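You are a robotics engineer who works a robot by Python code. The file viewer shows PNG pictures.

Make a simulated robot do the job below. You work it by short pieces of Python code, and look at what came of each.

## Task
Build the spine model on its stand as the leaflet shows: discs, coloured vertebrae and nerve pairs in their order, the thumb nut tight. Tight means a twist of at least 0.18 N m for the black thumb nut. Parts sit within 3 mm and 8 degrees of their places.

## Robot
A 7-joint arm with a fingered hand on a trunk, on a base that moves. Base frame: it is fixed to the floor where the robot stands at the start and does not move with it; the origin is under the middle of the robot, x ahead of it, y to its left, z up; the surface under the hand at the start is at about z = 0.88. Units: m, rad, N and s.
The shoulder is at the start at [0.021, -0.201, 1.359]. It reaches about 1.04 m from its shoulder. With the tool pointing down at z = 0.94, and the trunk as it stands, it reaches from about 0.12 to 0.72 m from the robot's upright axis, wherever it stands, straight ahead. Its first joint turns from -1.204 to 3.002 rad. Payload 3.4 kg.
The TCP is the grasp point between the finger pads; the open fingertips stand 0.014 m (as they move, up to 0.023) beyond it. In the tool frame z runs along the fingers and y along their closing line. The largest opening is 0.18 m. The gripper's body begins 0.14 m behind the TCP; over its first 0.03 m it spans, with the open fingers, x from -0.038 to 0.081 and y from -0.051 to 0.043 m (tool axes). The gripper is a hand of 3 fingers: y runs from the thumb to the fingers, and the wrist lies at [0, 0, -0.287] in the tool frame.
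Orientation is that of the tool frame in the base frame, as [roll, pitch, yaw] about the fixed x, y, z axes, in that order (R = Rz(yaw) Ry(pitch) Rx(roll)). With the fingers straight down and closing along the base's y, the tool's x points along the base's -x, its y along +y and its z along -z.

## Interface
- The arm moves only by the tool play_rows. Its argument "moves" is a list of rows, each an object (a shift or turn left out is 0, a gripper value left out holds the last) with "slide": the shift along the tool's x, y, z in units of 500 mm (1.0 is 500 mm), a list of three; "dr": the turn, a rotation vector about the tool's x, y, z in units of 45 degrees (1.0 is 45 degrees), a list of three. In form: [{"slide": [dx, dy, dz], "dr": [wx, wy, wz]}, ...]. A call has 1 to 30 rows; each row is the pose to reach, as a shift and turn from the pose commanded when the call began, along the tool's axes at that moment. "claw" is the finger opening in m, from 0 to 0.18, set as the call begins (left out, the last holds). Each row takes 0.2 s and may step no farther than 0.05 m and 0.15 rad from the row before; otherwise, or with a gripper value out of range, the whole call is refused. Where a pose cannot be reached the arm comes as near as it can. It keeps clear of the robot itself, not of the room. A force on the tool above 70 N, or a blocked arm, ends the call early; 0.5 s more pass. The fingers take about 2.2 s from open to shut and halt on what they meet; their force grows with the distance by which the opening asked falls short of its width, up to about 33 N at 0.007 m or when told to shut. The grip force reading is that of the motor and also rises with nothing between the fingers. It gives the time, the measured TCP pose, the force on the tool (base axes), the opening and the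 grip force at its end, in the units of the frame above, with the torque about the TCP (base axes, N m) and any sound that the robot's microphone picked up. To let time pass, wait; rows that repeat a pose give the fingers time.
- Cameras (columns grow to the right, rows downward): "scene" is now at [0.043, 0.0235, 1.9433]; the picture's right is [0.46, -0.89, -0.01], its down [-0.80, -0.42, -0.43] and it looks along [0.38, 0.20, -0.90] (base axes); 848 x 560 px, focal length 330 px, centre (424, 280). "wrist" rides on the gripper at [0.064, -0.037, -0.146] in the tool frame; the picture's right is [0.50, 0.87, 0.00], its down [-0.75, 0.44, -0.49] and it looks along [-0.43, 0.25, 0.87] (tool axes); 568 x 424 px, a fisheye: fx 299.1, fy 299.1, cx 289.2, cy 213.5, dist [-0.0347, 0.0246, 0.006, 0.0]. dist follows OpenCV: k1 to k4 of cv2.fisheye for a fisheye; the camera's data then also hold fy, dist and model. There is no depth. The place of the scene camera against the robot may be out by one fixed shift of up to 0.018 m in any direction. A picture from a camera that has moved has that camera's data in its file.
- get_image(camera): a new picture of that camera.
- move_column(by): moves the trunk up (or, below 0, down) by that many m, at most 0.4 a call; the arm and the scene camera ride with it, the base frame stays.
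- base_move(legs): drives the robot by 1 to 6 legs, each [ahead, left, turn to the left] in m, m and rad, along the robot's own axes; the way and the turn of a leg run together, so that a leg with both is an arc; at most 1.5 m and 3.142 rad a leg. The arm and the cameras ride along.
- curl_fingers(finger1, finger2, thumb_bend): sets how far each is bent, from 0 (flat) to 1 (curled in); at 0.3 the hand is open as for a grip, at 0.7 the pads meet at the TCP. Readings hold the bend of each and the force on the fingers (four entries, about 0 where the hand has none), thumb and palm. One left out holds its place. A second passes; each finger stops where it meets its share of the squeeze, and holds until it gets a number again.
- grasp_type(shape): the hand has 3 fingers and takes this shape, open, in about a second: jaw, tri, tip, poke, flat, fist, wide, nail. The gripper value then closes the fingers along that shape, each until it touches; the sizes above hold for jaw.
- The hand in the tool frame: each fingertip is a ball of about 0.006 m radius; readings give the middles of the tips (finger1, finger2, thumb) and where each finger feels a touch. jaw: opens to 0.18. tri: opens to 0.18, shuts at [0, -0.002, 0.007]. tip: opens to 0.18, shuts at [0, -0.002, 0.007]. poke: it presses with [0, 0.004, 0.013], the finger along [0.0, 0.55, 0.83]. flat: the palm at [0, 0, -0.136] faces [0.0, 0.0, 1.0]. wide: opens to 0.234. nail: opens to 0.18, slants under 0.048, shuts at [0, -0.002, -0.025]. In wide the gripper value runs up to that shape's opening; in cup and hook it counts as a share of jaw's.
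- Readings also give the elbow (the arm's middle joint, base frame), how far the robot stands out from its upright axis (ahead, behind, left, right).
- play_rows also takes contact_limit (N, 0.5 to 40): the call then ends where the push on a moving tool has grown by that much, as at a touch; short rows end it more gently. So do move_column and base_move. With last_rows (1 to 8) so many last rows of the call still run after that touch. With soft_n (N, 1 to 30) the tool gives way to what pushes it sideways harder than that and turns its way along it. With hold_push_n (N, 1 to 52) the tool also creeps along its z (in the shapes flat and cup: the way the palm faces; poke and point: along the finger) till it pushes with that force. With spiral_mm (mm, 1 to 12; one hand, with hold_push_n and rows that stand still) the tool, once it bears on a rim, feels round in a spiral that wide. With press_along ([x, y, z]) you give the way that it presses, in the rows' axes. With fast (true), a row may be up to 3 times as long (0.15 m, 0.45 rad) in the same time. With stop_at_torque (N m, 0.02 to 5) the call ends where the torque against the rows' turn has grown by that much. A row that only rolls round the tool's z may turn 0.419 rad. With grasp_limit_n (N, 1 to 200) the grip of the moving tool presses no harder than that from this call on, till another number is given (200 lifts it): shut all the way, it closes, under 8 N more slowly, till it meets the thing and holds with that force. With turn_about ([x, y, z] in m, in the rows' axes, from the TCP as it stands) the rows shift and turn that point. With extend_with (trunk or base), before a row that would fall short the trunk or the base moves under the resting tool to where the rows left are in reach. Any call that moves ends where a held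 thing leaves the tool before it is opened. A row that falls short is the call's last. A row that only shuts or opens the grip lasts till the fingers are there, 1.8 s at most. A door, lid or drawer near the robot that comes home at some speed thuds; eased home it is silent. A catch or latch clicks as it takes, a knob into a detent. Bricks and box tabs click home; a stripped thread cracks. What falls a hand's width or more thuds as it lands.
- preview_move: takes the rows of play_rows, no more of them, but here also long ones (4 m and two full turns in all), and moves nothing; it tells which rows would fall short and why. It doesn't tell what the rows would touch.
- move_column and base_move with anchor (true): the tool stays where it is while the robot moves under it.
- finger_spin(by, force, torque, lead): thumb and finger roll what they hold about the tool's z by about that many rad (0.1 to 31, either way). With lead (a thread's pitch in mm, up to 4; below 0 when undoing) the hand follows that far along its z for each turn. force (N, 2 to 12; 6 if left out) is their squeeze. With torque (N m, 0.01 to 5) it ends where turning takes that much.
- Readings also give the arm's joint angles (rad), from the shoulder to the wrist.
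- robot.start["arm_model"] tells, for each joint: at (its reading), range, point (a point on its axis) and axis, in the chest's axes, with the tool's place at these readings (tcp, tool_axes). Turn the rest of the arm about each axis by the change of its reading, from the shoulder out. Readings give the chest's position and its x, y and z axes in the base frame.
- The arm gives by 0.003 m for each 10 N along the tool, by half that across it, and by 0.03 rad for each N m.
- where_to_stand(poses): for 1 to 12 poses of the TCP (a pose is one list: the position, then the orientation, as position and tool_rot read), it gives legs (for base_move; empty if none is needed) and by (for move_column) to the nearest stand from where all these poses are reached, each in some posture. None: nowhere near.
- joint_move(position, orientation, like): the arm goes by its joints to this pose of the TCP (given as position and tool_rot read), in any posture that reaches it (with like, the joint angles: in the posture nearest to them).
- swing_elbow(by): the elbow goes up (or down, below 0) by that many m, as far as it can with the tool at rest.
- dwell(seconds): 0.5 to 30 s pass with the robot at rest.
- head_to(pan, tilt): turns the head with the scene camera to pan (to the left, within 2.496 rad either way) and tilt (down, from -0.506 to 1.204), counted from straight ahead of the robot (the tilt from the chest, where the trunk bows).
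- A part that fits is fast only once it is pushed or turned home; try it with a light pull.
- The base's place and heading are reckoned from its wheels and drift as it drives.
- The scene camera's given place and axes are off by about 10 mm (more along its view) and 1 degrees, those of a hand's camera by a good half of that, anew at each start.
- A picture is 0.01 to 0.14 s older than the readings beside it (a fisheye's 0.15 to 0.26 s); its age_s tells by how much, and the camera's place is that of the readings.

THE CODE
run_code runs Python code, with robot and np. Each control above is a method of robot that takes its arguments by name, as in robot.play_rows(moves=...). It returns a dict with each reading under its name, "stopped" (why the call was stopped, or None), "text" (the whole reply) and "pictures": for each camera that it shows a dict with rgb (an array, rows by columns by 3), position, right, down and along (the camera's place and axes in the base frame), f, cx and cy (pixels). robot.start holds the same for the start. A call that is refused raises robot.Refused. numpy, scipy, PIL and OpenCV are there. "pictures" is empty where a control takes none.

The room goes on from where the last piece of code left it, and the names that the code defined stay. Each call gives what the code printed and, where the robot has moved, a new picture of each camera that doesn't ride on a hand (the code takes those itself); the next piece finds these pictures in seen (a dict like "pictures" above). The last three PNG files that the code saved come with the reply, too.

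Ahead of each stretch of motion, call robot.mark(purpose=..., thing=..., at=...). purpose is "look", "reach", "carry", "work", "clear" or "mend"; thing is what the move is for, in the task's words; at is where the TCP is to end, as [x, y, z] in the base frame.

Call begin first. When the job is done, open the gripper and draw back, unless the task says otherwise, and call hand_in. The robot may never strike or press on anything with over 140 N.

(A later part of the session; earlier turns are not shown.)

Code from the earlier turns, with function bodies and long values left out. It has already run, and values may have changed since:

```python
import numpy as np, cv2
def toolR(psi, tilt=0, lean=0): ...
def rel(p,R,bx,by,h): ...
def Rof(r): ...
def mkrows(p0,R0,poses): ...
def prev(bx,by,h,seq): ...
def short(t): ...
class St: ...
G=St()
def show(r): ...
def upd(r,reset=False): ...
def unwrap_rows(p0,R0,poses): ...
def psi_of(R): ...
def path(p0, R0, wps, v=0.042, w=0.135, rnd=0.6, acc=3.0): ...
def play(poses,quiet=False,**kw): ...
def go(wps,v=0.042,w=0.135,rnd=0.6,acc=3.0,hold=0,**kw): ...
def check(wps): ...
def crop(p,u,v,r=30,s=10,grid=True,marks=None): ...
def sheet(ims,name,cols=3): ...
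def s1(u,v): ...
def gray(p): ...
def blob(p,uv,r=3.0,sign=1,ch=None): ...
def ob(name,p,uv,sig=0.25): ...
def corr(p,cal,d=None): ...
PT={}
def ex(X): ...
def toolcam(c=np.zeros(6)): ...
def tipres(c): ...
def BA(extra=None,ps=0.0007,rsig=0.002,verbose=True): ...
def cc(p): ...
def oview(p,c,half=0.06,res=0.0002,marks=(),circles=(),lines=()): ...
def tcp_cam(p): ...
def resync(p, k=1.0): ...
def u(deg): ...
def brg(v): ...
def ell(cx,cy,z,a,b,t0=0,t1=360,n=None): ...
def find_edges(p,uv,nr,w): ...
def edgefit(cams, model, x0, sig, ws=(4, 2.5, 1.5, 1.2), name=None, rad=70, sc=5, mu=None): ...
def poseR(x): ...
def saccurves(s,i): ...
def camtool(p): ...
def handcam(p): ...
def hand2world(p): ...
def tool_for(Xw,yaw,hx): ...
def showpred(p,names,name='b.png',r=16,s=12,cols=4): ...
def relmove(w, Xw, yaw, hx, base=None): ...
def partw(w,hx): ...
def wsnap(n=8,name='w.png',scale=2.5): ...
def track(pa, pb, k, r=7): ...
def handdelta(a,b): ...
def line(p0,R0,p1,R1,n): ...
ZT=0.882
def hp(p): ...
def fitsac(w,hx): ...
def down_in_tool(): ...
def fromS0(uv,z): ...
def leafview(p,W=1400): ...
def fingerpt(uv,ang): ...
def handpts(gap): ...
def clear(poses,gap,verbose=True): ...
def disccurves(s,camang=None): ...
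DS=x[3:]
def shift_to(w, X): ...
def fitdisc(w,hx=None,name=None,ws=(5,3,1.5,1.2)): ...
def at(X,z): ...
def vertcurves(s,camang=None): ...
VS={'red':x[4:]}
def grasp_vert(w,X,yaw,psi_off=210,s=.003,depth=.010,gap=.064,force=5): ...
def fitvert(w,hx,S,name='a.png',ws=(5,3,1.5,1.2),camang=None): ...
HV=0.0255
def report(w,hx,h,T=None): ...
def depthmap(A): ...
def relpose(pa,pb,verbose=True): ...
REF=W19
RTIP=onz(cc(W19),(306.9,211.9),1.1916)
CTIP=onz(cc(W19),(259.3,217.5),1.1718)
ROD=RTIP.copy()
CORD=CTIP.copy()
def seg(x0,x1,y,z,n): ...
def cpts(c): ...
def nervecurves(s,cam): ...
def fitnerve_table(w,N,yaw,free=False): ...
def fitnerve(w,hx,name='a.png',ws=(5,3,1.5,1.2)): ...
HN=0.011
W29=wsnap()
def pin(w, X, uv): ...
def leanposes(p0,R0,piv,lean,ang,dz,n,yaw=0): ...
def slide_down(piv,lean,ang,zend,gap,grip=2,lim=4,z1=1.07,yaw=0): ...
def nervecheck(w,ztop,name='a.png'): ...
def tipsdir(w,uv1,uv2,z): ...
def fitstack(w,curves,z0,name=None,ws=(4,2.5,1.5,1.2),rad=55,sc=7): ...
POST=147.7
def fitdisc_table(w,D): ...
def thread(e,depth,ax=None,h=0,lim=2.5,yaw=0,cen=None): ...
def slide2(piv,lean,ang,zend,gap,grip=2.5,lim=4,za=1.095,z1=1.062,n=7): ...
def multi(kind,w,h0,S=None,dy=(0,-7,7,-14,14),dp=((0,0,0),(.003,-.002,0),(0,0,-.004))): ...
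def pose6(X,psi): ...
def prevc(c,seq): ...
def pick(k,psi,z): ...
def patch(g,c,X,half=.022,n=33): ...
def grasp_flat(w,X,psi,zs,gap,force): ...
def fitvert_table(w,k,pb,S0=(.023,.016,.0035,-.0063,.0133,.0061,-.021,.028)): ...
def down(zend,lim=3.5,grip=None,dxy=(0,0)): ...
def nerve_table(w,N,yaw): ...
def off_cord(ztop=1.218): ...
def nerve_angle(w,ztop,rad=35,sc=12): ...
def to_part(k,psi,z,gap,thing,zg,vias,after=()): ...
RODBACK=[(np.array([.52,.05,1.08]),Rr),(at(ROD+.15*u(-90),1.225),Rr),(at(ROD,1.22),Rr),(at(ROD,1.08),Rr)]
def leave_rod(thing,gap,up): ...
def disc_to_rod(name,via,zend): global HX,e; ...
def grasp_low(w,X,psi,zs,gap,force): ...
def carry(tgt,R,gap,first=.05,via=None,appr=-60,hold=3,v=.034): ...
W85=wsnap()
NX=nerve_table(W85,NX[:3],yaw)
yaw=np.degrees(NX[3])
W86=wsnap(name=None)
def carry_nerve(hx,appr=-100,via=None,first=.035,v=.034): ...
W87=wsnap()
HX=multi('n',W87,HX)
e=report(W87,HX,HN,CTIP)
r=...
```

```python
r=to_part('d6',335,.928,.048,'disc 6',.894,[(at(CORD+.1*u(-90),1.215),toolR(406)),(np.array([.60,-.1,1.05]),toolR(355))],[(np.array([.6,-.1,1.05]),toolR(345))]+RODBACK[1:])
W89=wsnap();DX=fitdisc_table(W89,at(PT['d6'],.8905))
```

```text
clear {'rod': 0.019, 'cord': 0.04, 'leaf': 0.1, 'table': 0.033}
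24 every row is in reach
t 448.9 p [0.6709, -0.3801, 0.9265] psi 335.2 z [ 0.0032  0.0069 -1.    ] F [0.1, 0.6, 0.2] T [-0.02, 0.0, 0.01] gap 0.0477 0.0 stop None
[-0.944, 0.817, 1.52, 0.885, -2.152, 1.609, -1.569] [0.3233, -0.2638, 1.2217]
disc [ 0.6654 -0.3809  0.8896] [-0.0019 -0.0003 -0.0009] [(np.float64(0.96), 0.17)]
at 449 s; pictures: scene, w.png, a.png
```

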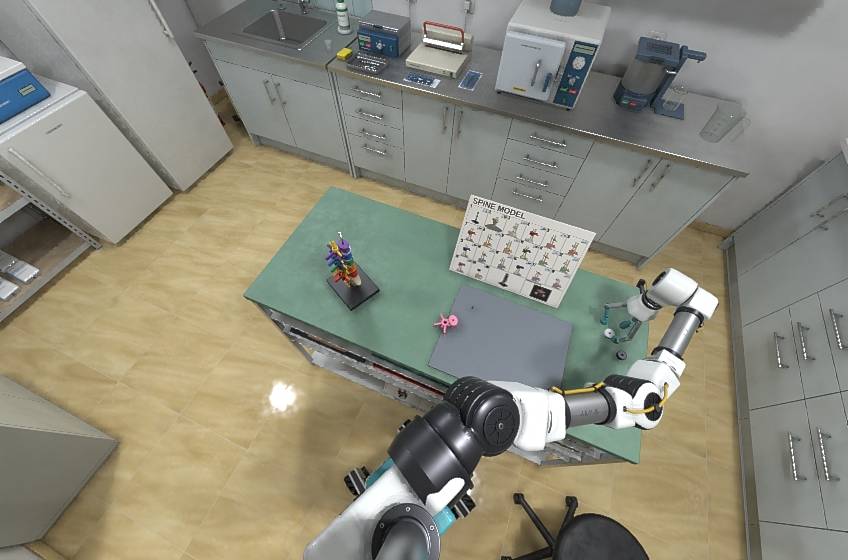

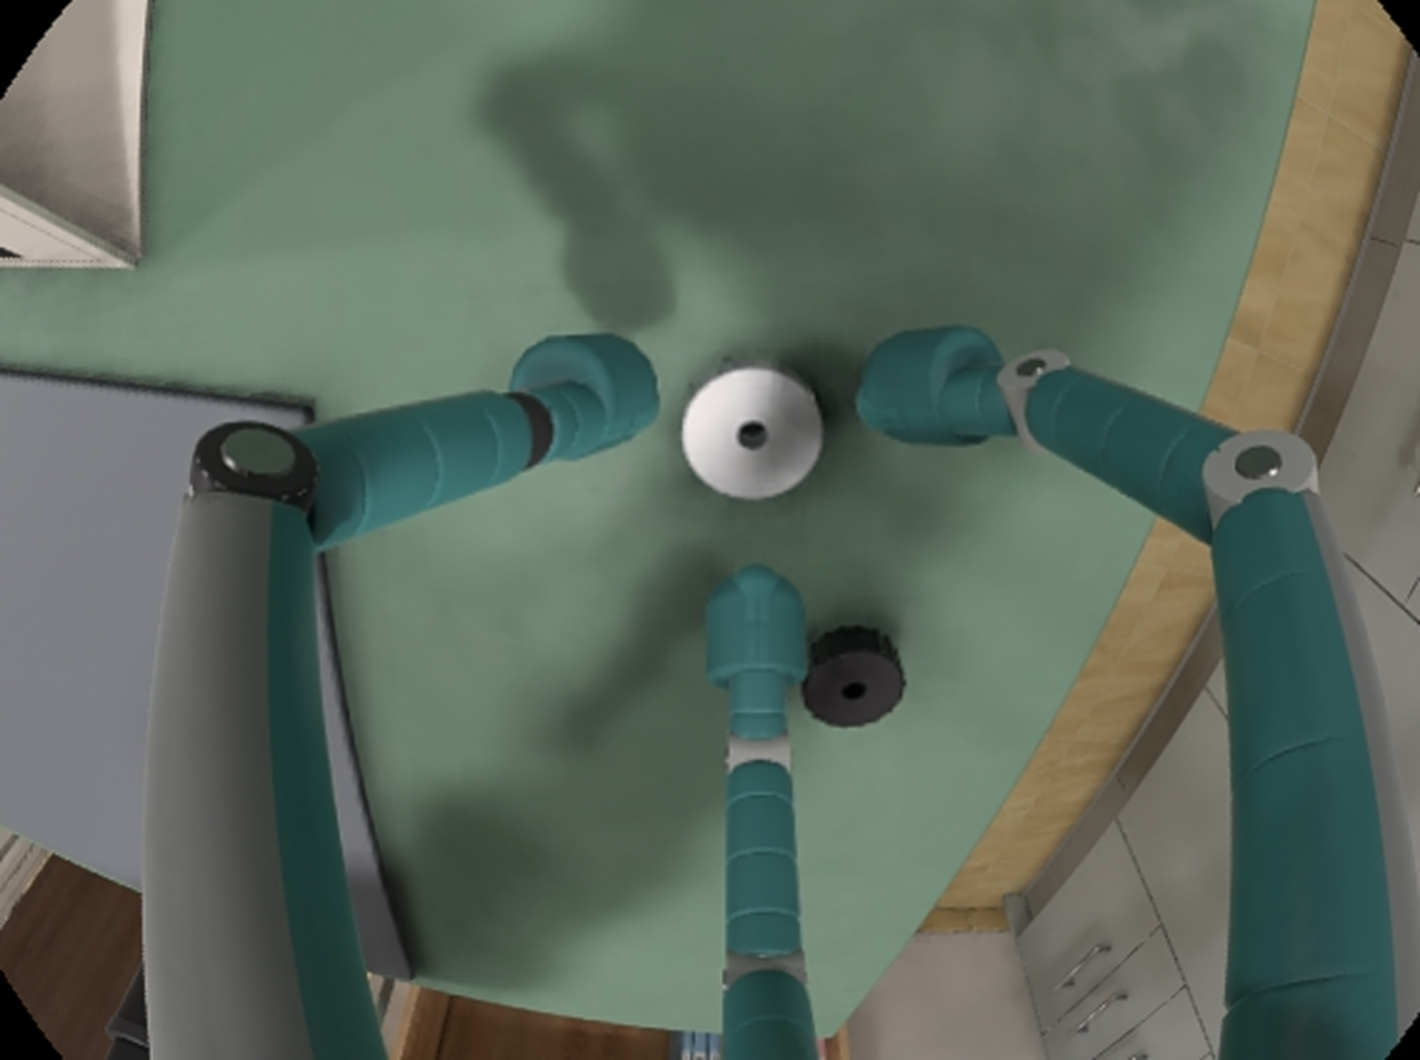

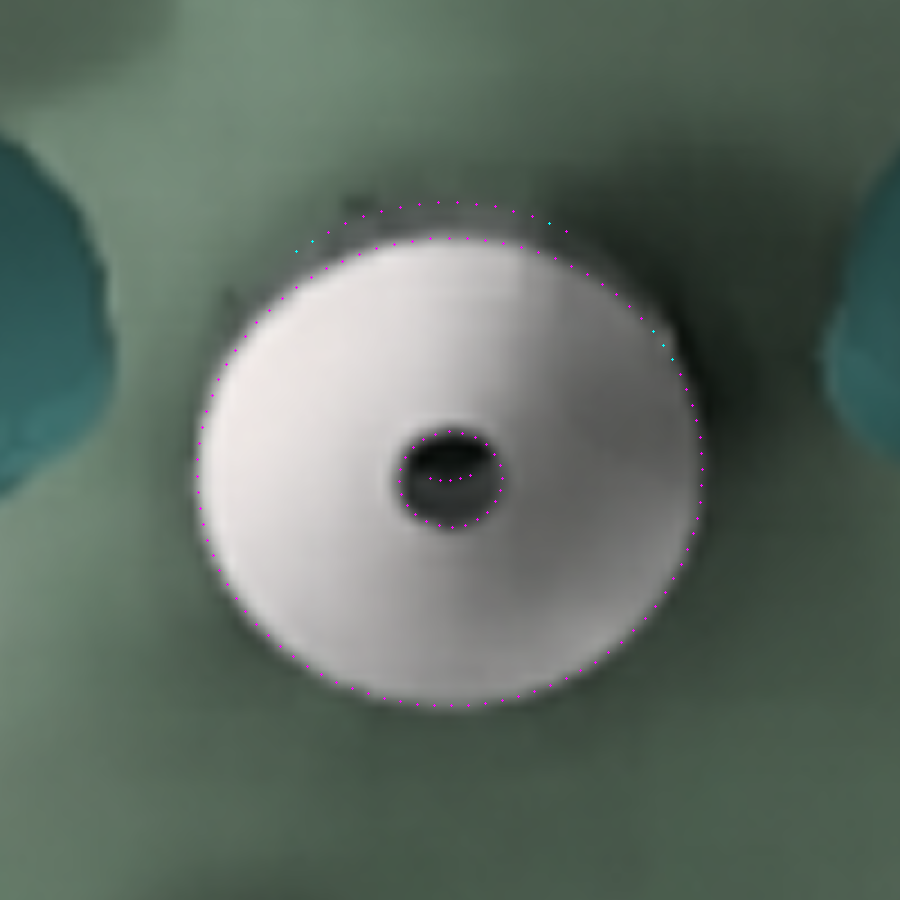

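```python
r=grasp_low(W89,DX,335,DX[2]-DS[2]+.0003,.048,6)
W90=wsnap(); HX=fitdisc(W90,name='a.png')
```

```text
time_s: 451.4
position: [0.6669, -0.3797, 0.8947]
tool_rot: [3.137, 0.003, -0.432]
ft_force: [0.8, 0.1, 0.3]
wrist_torque: [-0.01, -0.01, -0.04]
finger_gap: 0.0481
finger_force: 0.0
shape: jaw
bend: [0.59, 0.59, 0.59]
finger forces: [0.0, 0.0, 0.1, 0.1, 0.0, 0.0]
fingertips: [[0.0267, 0.0153, 0.007], [-0.0268, 0.0147, 0.008], [-0.0001, -0.0302, 0.0072]]
joint angles: [-0.911, 0.803, 1.461, 0.866, -2.159, 1.557, -1.573]
elbow: [0.3202, -0.2572, 1.2103]
joints allow a turn about the tool's z of: [4.712, -1.396]
trunk travel left (down, up): [-0.468, 0.074]
robot x, y, heading: [-0.0103, 0.154, 1.012]
stands out: [0.286, 0.288, 0.261, 0.936]
chest position: [-0.0031, 0.1461, 1.3612]
chest axes: [[0.532, 0.8468, -0.0019], [-0.8467, 0.532, 0.0071], [0.007, -0.0021, 1.0]]
head pan, tilt: [-0.719, 1.051]
stopped in row 8: the force on the tool changed by as much as was asked; the commanded pose now lies on the row's line, as far along as the tool got
[0.6669, -0.3797, 0.8947] [0.8, 0.1, 0.3] [0.0, 0.0, 0.1, 0.1, 0.0, 0.0]
t 452.8 p [0.667, -0.3798, 0.8947] psi 335.2 z [-0.0038 -0.0011 -1.    ] F [0.9, 0.8, 0.4] T [0.04, -0.02, -0.01] gap 0.0322 6.1 stop None
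[5.4, 5.5, 0.0, 0.0, 5.5, 0.1] [[0.02, 0.0115, 0.0069], [-0.0171, 0.0097, 0.0071], [0.0, -0.0209, 0.0071]] [[0.015, 0.01, 0.0071], [-0.0141, 0.0082, 0.0071], [0.0009, -0.0171, 0.007]]
disc [ 0.4 -1.1 -5.1] [ 0.9 -0.4] [0.4 0.4] [(np.float64(0.87), 0.19)]
at 453 s; pictures: scene, w.png, a.png
```

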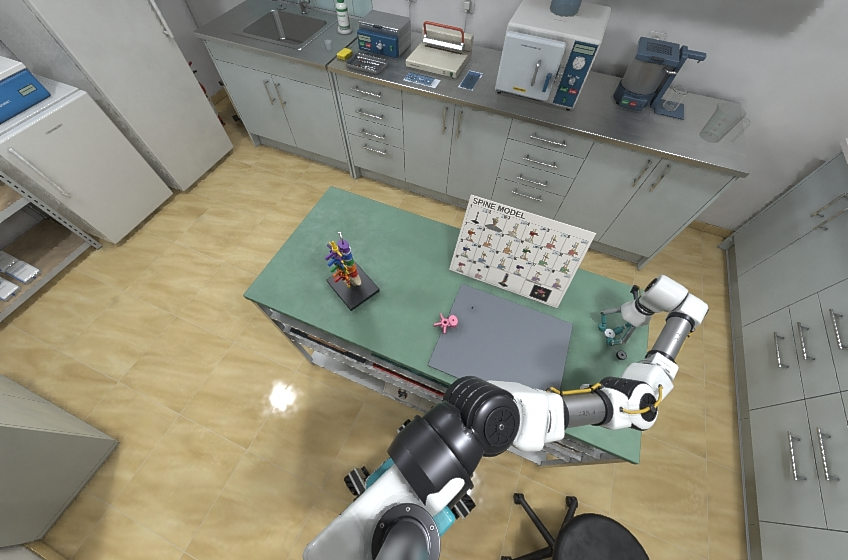

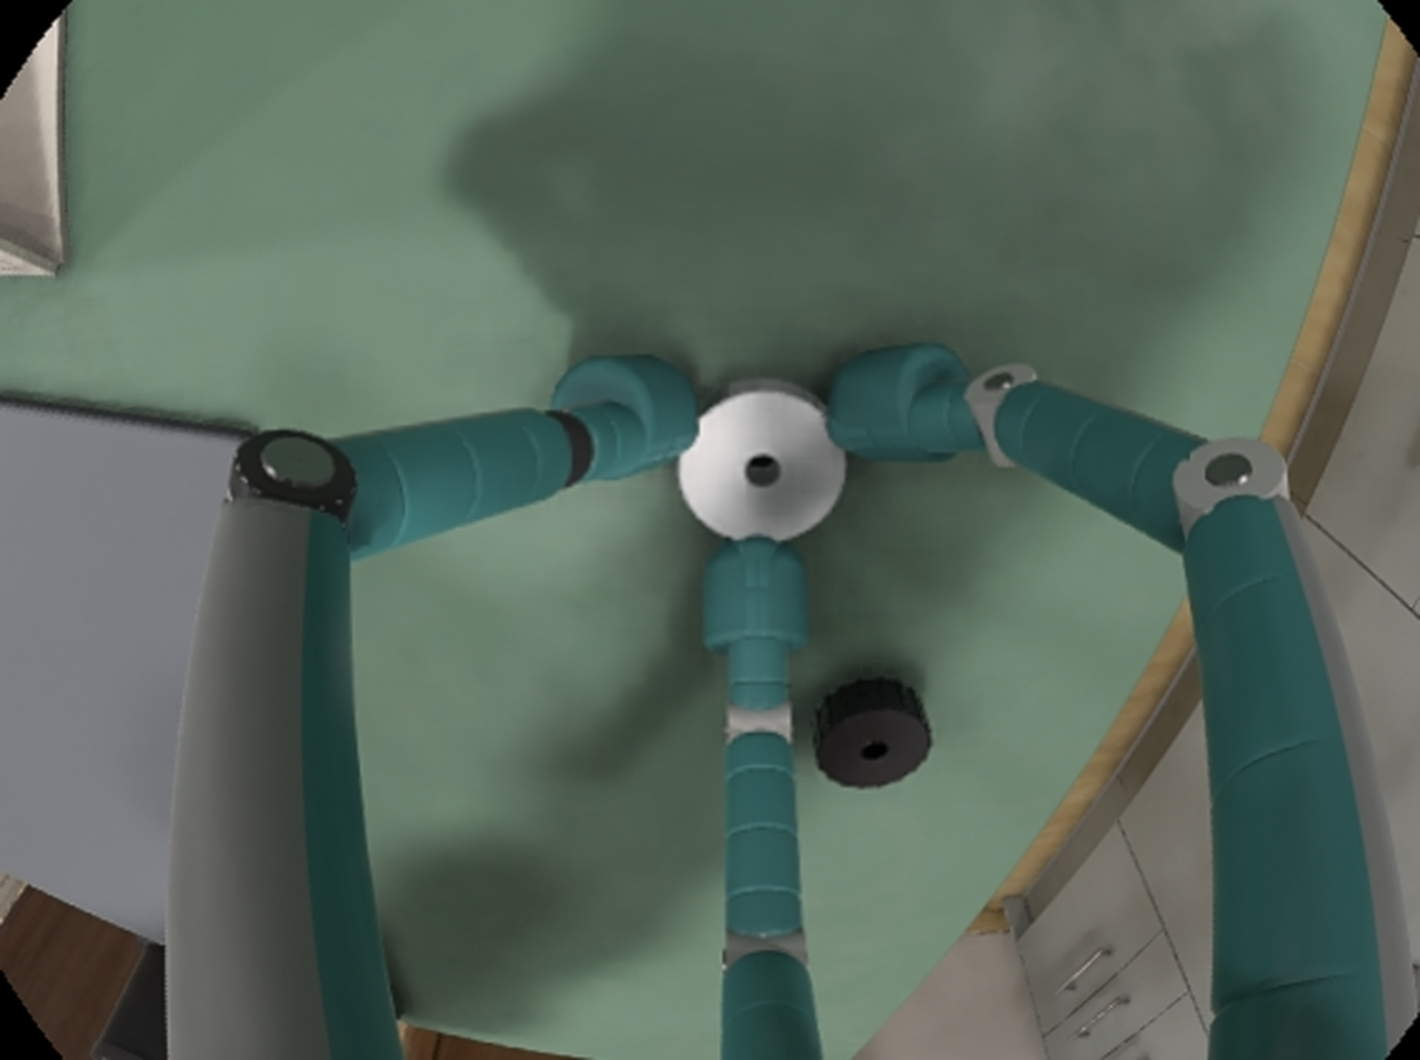

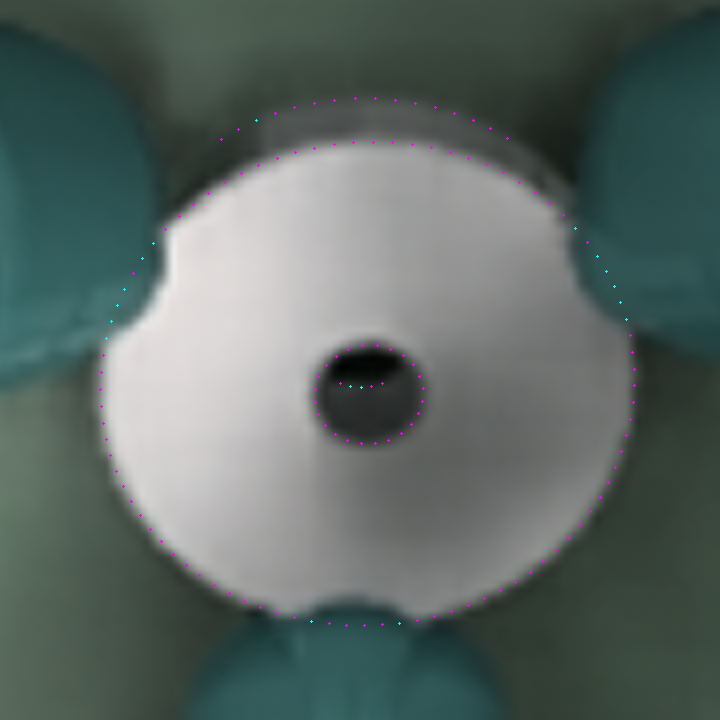

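```python
p=G.pc.copy()
r=play([(p,G.Rc),(p-[0,0,.0008],G.Rc),(p-[0,0,.0016],G.Rc),(p-[0,0,.0016],G.Rc)],grasp_limit_n=1);print(r['finger forces'],r['fingertips'])
r=play([(G.pc,G.Rc)]*2,claw=0.0,grasp_limit_n=6);print(r['finger forces'],r['fingertips'])
W91=wsnap(name=None); HX=fitdisc(W91,HX,name='a.png')
```

```text
t 453.9 p [0.6673, -0.3794, 0.8944] psi 335.2 z [-0.0028 -0.0038 -1.    ] F [-0.1, 0.2, 2.5] T [-0.06, 0.0, 0.0] gap 0.032 1.2 stop None
[2.7, 3.2, 0.0, 0.0, 1.0, 0.0] [[0.0204, 0.0121, 0.0069], [-0.0181, 0.0112, 0.0068], [-0.0003, -0.0216, 0.0074]]
t 454.3 p [0.6651, -0.3794, 0.8946] psi 335.2 z [-0.0046 -0.0029 -1.    ] F [0.2, 0.5, 3.3] T [-0.01, 0.04, -0.01] gap 0.0321 5.9 stop None
[5.2, 6.3, 0.1, 0.0, 4.5, 0.0] [[0.0204, 0.011, 0.0064], [-0.0181, 0.0092, 0.0071], [0.0001, -0.0205, 0.0068]]
disc [ 0.7 -0.8 -5.2] [0.4 0.4] [0.4 0.4] [(np.float64(0.9), 0.19)]
at 454 s; pictures: scene, a.png
```

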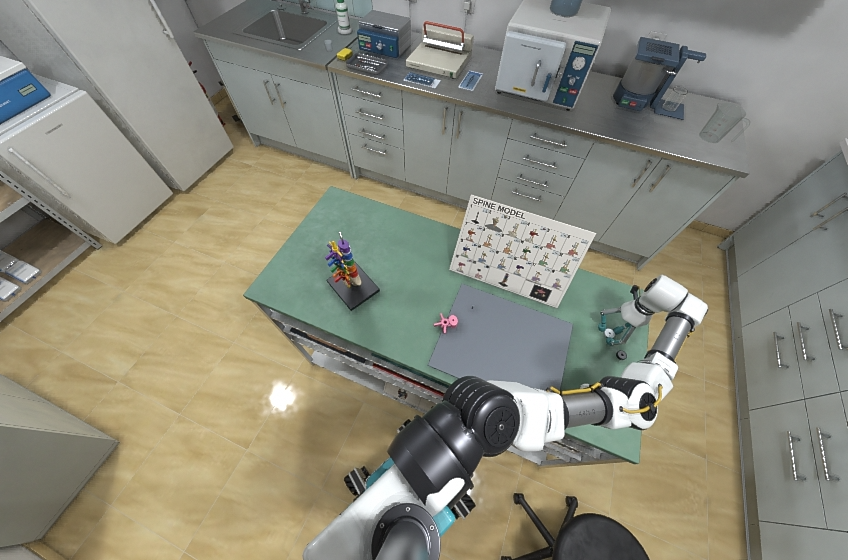

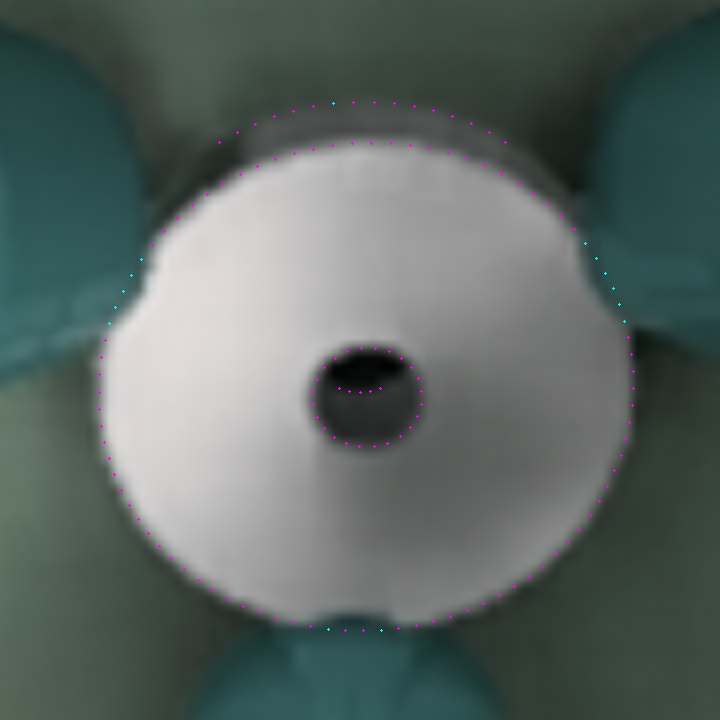

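```python
W92=disc_to_rod('disc 6',[(np.array([.62,-.15,.975]),toolR(342)),(np.array([.60,.17,1.07]),toolR(351))],1.148)
```

```text
clear {'rod': 0.017, 'cord': 0.034, 'leaf': 0.088, 'table': 0.005}
every row is in reach 30 0.039
t 462.3 p [0.5832, 0.5374, 1.2107] psi 357.2 z [-1.e-03  6.e-04 -1.e+00] F [-0.7, 0.3, -1.0] T [0.0, 0.02, 0.0] gap 0.0315 6.2 stop None
disc [ 1.1 -0.8 -4.3] [ 0.5 -0.6] [0.4 0.4] [(np.float64(0.87), 0.16)]
relpose n 80 62 med 0.51 0.47 d [ 0.5 -1.6  2.5  0.3 -0.7  0.2] sd [0.35 0.24 0.08 0.12 0.24 0.11]
offset [ 3.61 -0.78  5.93] axis [-0.011 -0.007  1.   ] yaw -2.7 hand-cmd [ 3.1 -0.9 -0.7]
RT [299.4 180.9]; CT [261.  189.8];
at 462 s; pictures: scene, w.png, b.png
```

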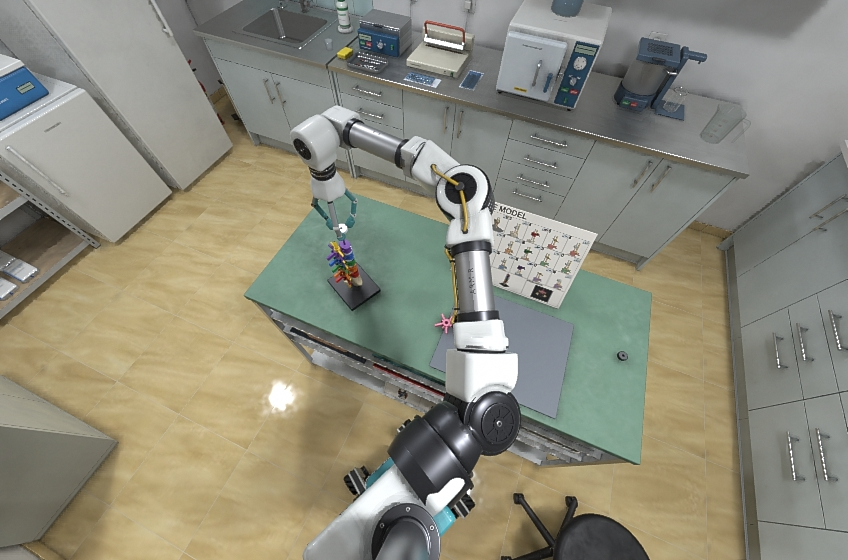

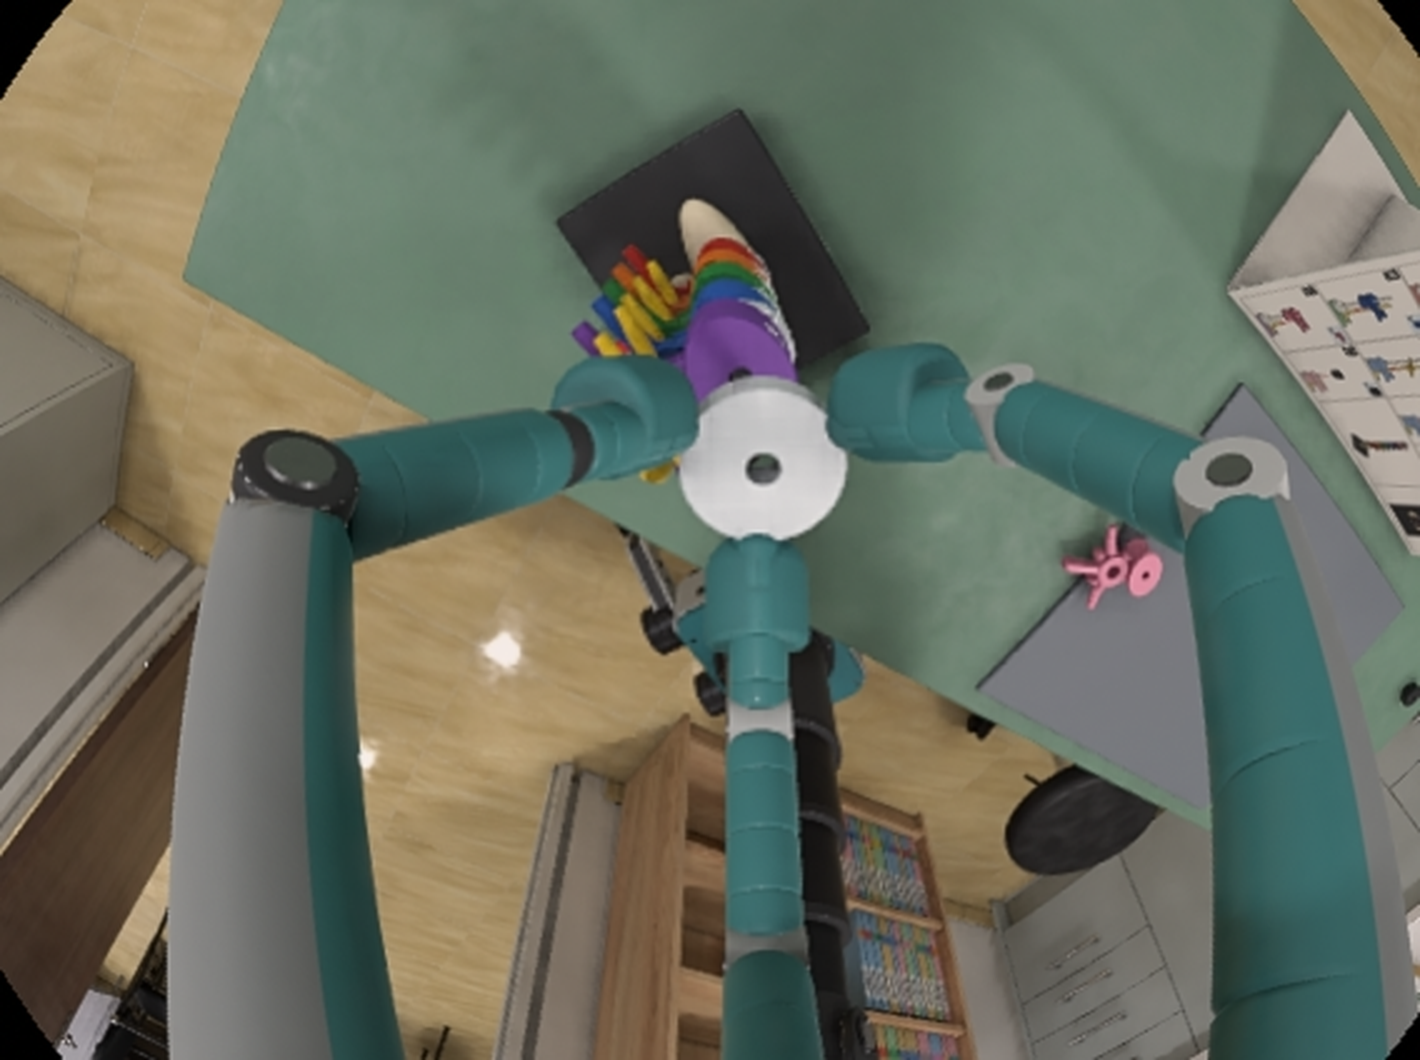

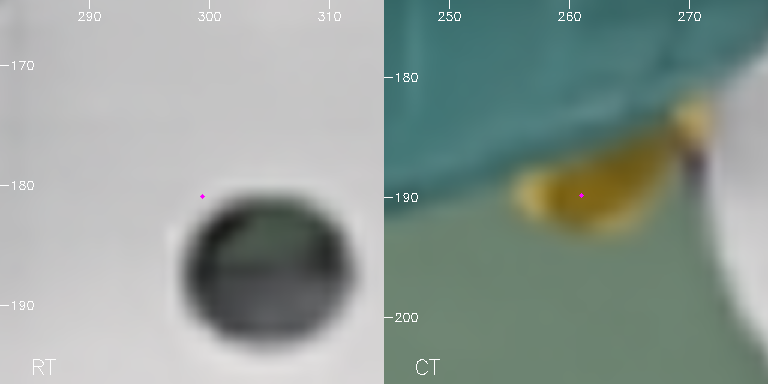

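```python
r=thread(e,.015)
if not r['stopped']: r=down(1.147,lim=3.5,grip=4)
W93=wsnap()
```

```text
t 464.3 p [0.5797, 0.5384, 1.1907] psi 357.2 z [-0.0011 -0.0015 -1.    ] F [-0.1, 0.0, 0.1] T [-0.01, 0.0, 0.03] gap 0.0314 5.6 stop None
time_s: 467.4
position: [0.5805, 0.5391, 1.1496]
tool_rot: [-3.141, -0.001, -0.048]
ft_force: [-0.9, -0.1, 2.4]
wrist_torque: [-0.05, 0.02, 0.01]
finger_gap: 0.0306
finger_force: 3.9
shape: jaw
bend: [0.63, 0.64, 0.63]
finger forces: [4.3, 3.7, 0.0, 0.0, 3.1, 0.1]
fingertips: [[0.0197, 0.0121, 0.0071], [-0.0183, 0.011, 0.007], [0.0001, -0.0205, 0.0068]]
touch: [[0.0158, 0.01, 0.0074], [-0.0138, 0.0087, 0.0076], [0.0006, -0.0174, 0.0068]]
joint angles: [-1.091, 2.468, 0.857, 1.14, -1.068, 1.388, -0.227]
elbow: [0.5101, 0.1891, 1.4887]
joints allow a turn about the tool's z of: [3.316, -2.793]
trunk travel left (down, up): [-0.468, 0.074]
robot x, y, heading: [-0.0103, 0.1539, 1.012]
stands out: [0.73, 0.287, 0.261, 0.512]
chest position: [-0.0016, 0.1499, 1.3616]
chest axes: [[0.532, 0.8468, -0.0059], [-0.8467, 0.532, 0.0045], [0.0069, 0.0026, 1.0]]
head pan, tilt: [-0.719, 1.051]
stopped in row 7: the force on the tool changed by as much as was asked; the commanded pose now lies on the row's line, as far along as the tool got
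t 467.4 p [0.5805, 0.5391, 1.1496] psi 357.2 z [ 1.e-03  5.e-04 -1.e+00] F [-0.9, -0.1, 2.4] T [-0.05, 0.02, 0.01] gap 0.0306 3.9 stop stopped in row 7: the force on the tool changed by as much as was asked; the commanded pose now lies on the row's line, as far along as the tool got
[4.3, 3.7, 0.0, 0.0, 3.1, 0.1]
at 467 s; pictures: scene, w.png
```

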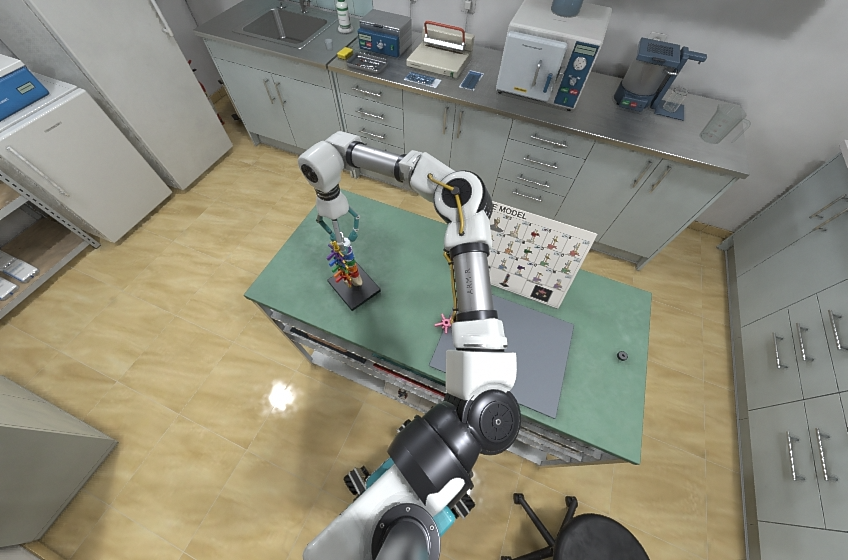

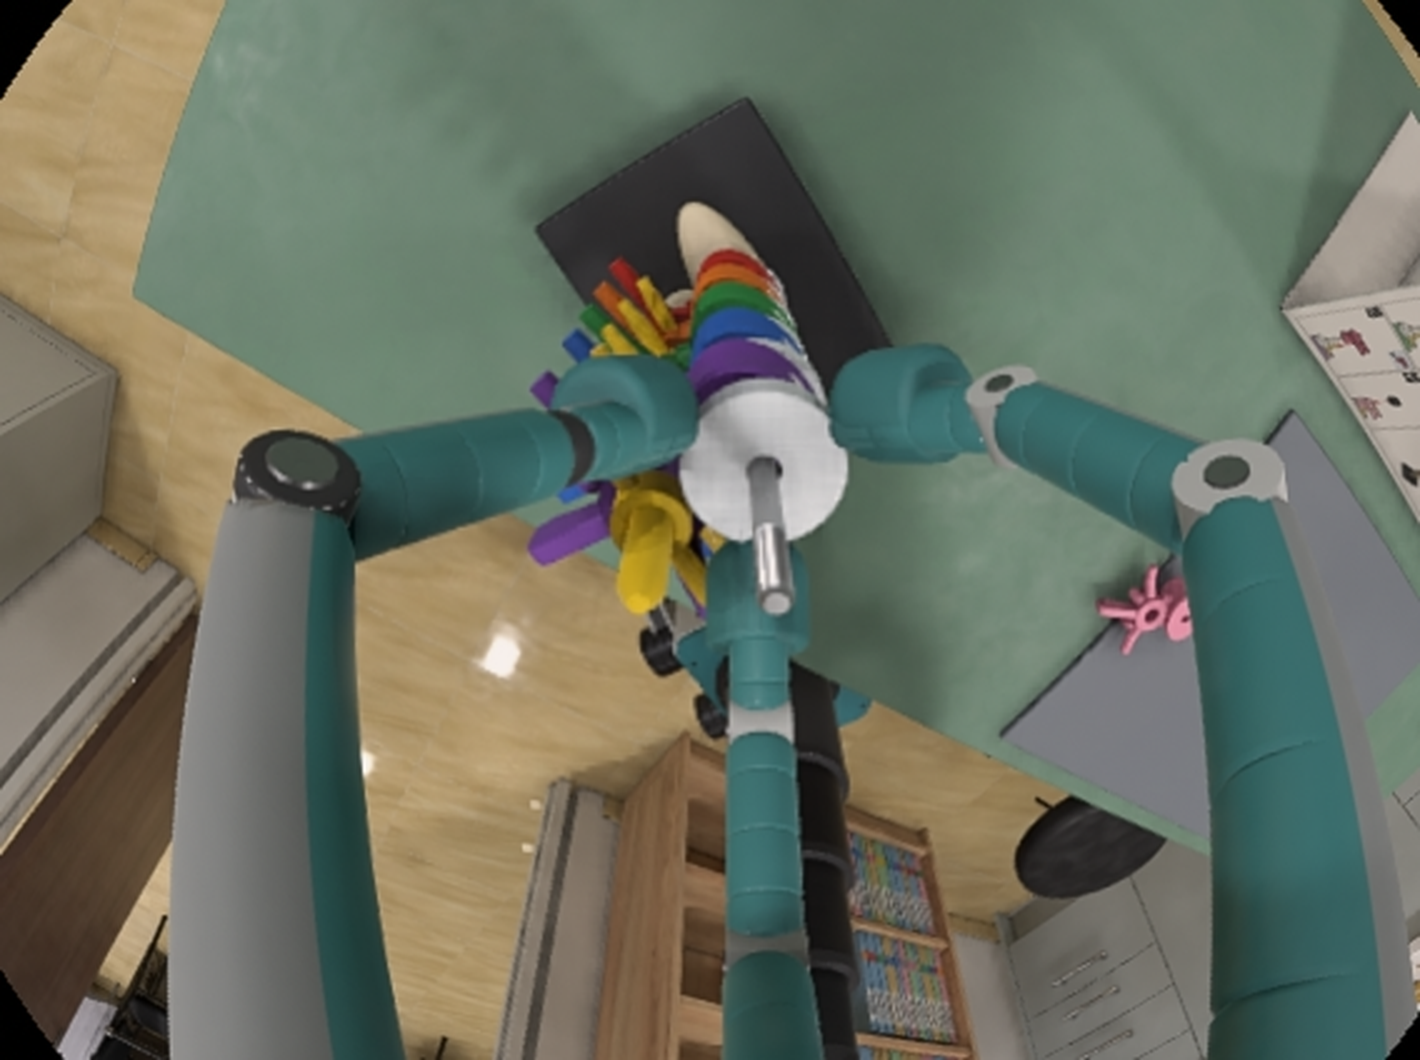

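```python
v=leave_rod('disc 6',.044,.018)
pb=123
r=to_part(PT['pink']+.003*u(pb),pb+210,.975,.044,'pink vertebra (T12)',.911,v+[(np.array([.615,.36,1.13]),toolR(348))],RODBACK[1:3])
W94=wsnap();VX=fitvert_table(W94,'pink',pb,S0=(.0192,.0146,.0035,-.0064,.0131,.0061,-.021,.028))
```

```text
t 468.8 p [0.5795, 0.5387, 1.1486] psi 357.2 z [-1.e-03  6.e-04 -1.e+00] F [0.0, 1.1, 0.5] T [-0.02, -0.02, 0.0] gap 0.0427 0.0 stop None
[0.1, 0.1, 0.1, 0.0, 0.1, 0.0]
clear {'rod': 0.015, 'cord': 0.015, 'leaf': 0.203, 'table': 0.08}
14 every row is in reach
t 473.0 p [0.536, 0.1536, 0.9745] psi 333.1 z [-2.0e-04  1.9e-03 -1.0e+00] F [0.6, -0.6, 0.9] T [0.01, 0.02, -0.01] gap 0.0432 0.0 stop None
[-0.737, 1.176, 0.702, 2.059, -1.868, 1.639, 0.124] [0.4429, -0.1898, 1.2535]
pink [0.5368 0.1518 0.9154] 116.8 [ 0.019   0.0149  0.0035 -0.0065  0.0134  0.0062 -0.0067  0.0281] 0.81 1
at 473 s; pictures: scene, w.png, tmp.png
```

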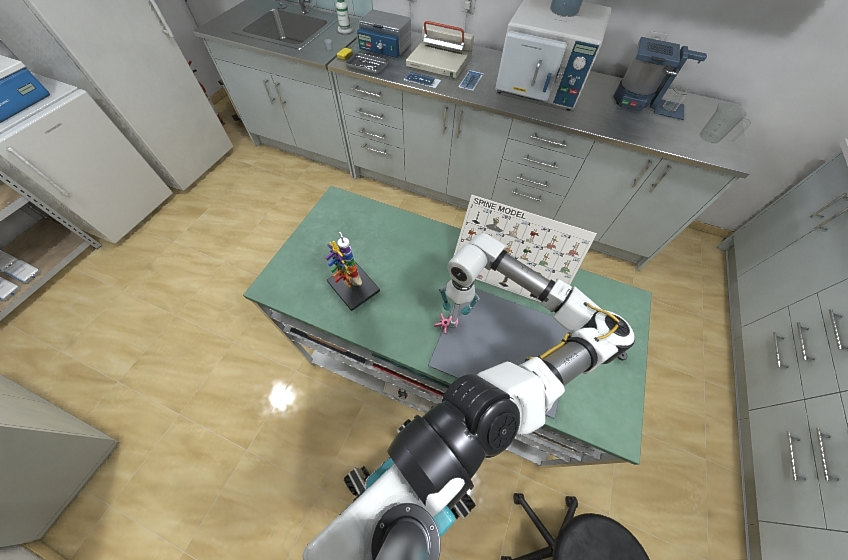

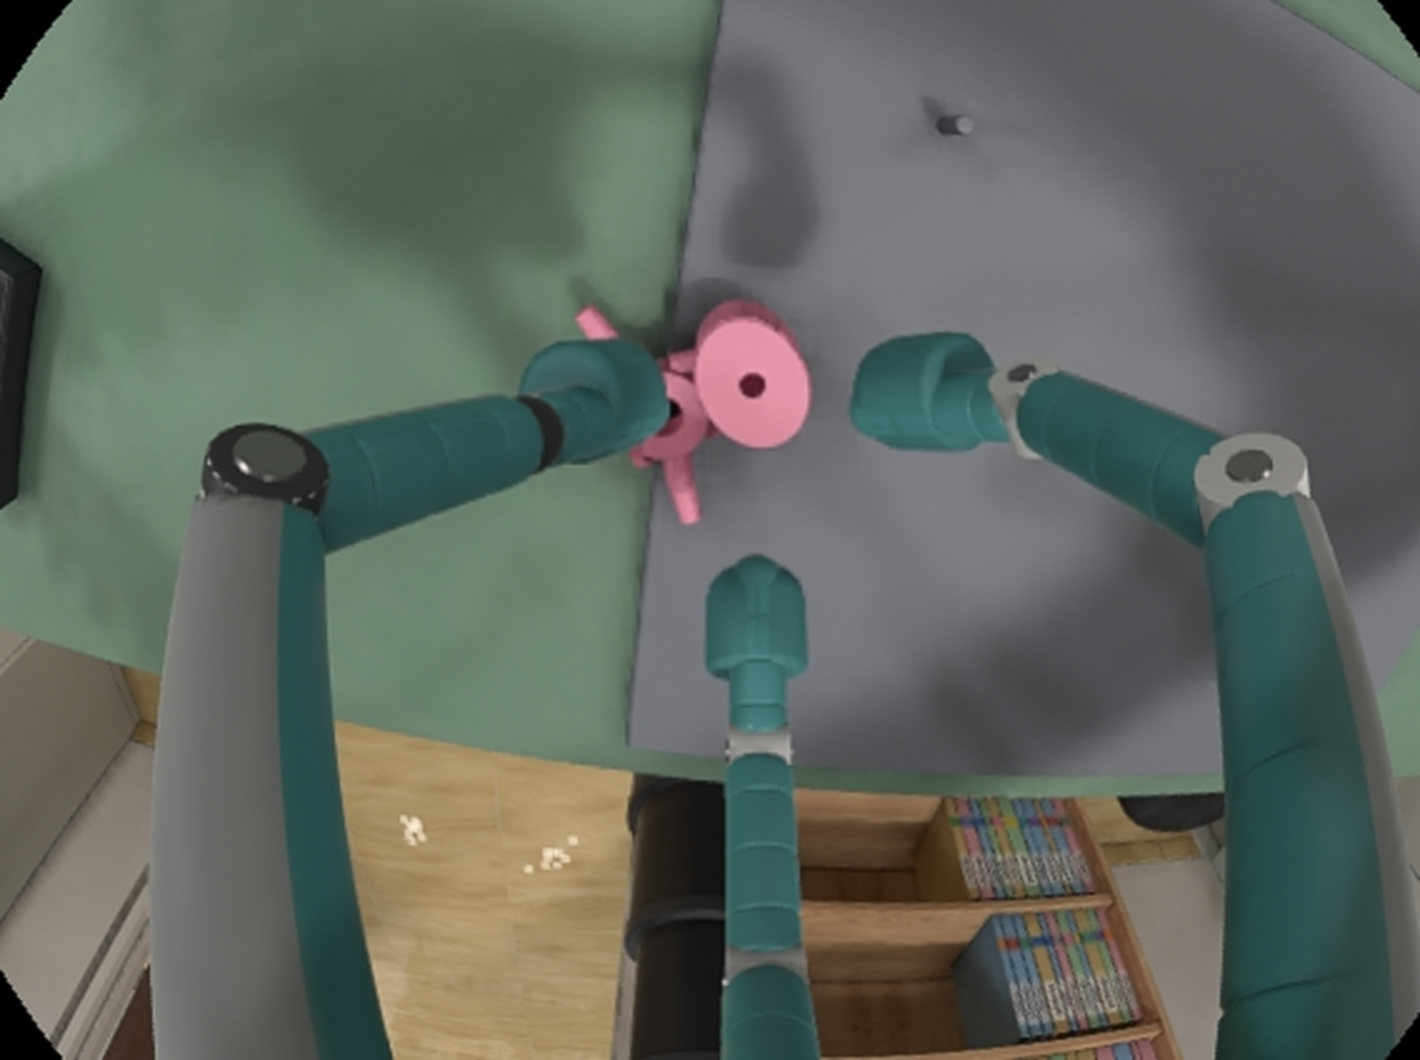

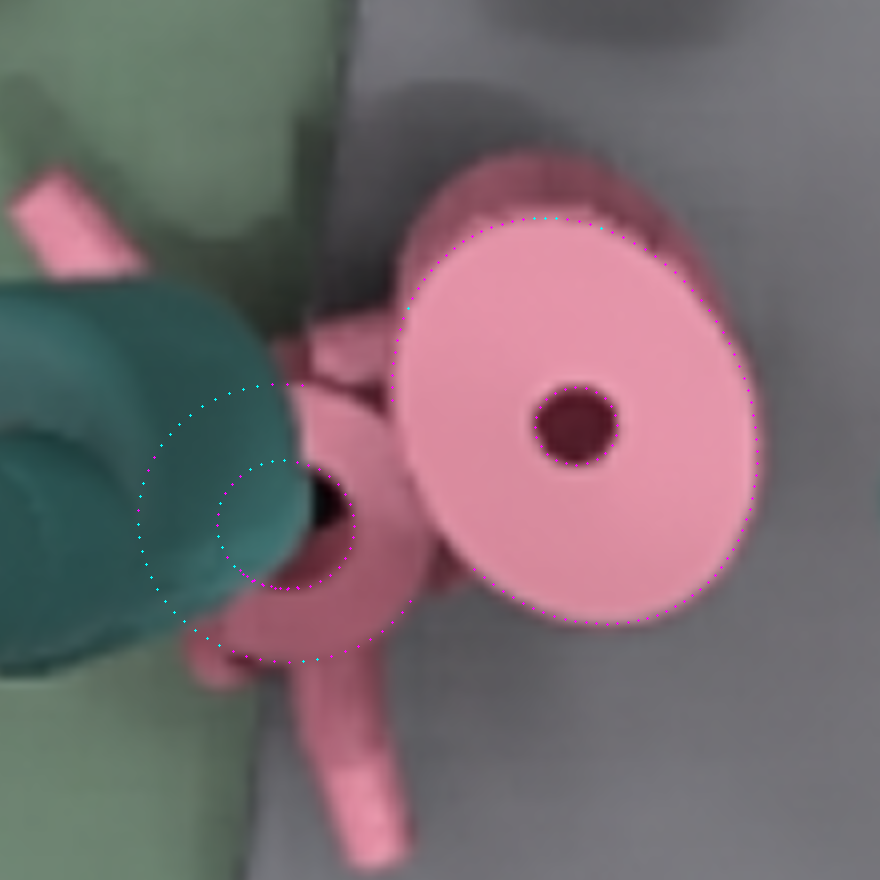

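```python
VS['pink'][6]=-.021
r=grasp_vert(W94,VX[:3],np.degrees(VX[3]),gap=.052,depth=.012,force=6.5,s=.002)
W95=wsnap(name=None); HX=multi('v',W95,np.r_[.002*u(-30)[:2],.005,0,0,np.radians(149)],VS['pink'])
```

```text
t 474.6 p [0.5367, 0.1556, 0.9099] psi 326.8 z [-2.5e-03 -2.0e-04 -1.0e+00] F [0.2, -0.3, -0.2] T [-0.02, 0.0, 0.04] gap 0.0512 0.1 stop None
t 476.0 p [0.5368, 0.1555, 0.9098] psi 326.8 z [-2.5e-03 -2.0e-04 -1.0e+00] F [0.3, 0.4, -0.6] T [0.0, -0.02, -0.01] gap 0.0296 6.2 stop None
[6.3, 6.1, 0.0, 0.0, 5.6, 0.0] [[0.0187, 0.0098, 0.0058], [-0.0186, 0.0095, 0.0068], [0.0, -0.0199, 0.0075]] [[0.0161, 0.0088, 0.0069], [-0.015, 0.0095, 0.0068], [0.0009, -0.0163, 0.0068]]
vert [ 1.2 -2.6  5.2] [  0.7  -0.4 150.1] [0.2 0.2 0.1] [(np.float64(0.99), 0.21)]
at 476 s; pictures: scene, a.png
```

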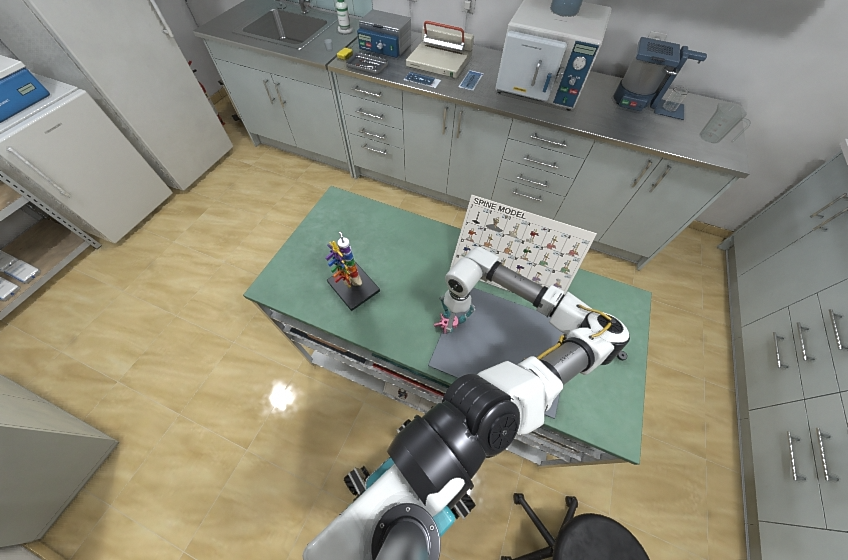

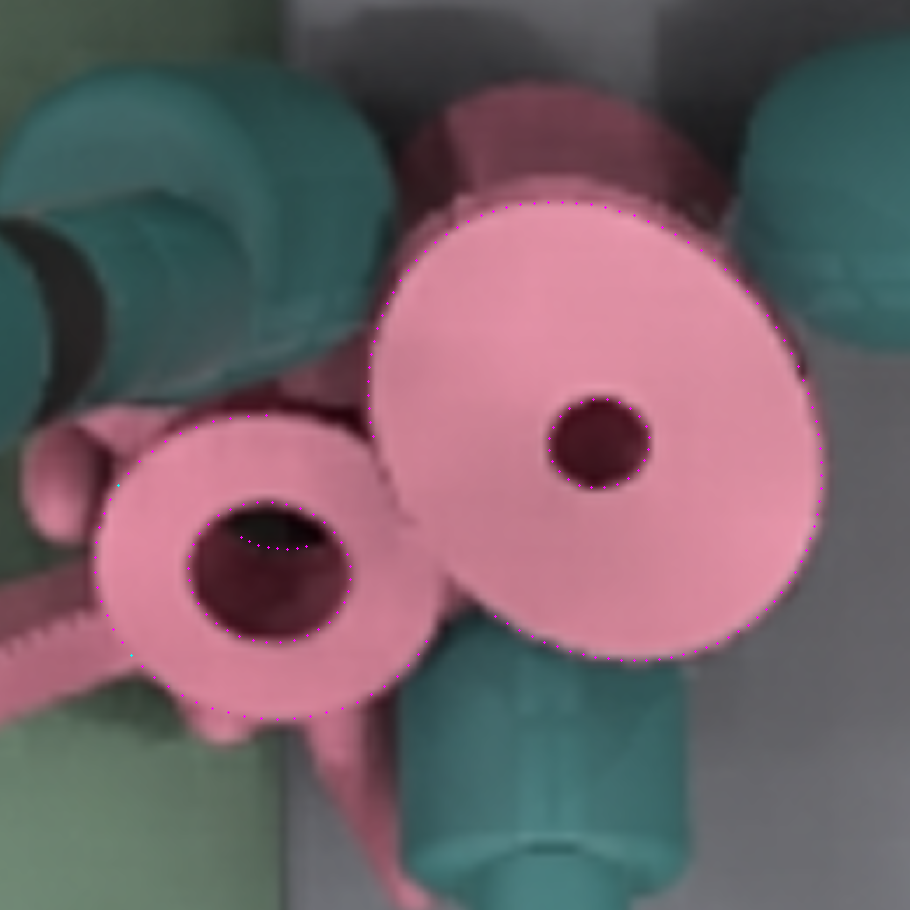

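```python
tgt,R=tool_for(RTIP+[0,0,HV+.008],POST,np.r_[HX[:3],0,0,HX[5]])
robot.mark(purpose='carry',thing='pink vertebra (T12)',at=[float(ROD[0]),float(ROD[1]),1.165])
r=carry(tgt,R,.03,first=.04,appr=-95)
W96=wsnap(); HX=multi('v',W96,HX,VS['pink']); relpose(REF,W96); e=report(W96,HX,HV)
```

```text
clear {'rod': 0.022, 'cord': 0.04, 'leaf': 0.187, 'table': 0.023}
every row is in reach 20 0.034
t 481.5 p [0.5812, 0.5394, 1.2181] psi 357.5 z [-0.e+00 -6.e-04 -1.e+00] F [0.4, -0.5, 0.3] T [-0.02, 0.02, 0.0] gap 0.0286 6.3 stop None
vert [ 1.1 -3.7  4.7] [  0.6  -0.4 150.1] [0.2 0.3 0.2] [(np.float64(0.93), 0.22)]
relpose n 76 57 med 0.5 0.43 d [-0.8  1.5  1.9  0.2  0.6  0. ] sd [0.39 0.31 0.09 0.16 0.25 0.14]
offset [ 0.83 -1.88  5.93] axis [-0.008 -0.01   1.   ] yaw 147.7 hand-cmd [ 0.7 -1.1 -1.5]
at 482 s; pictures: scene, w.png, a.png
```

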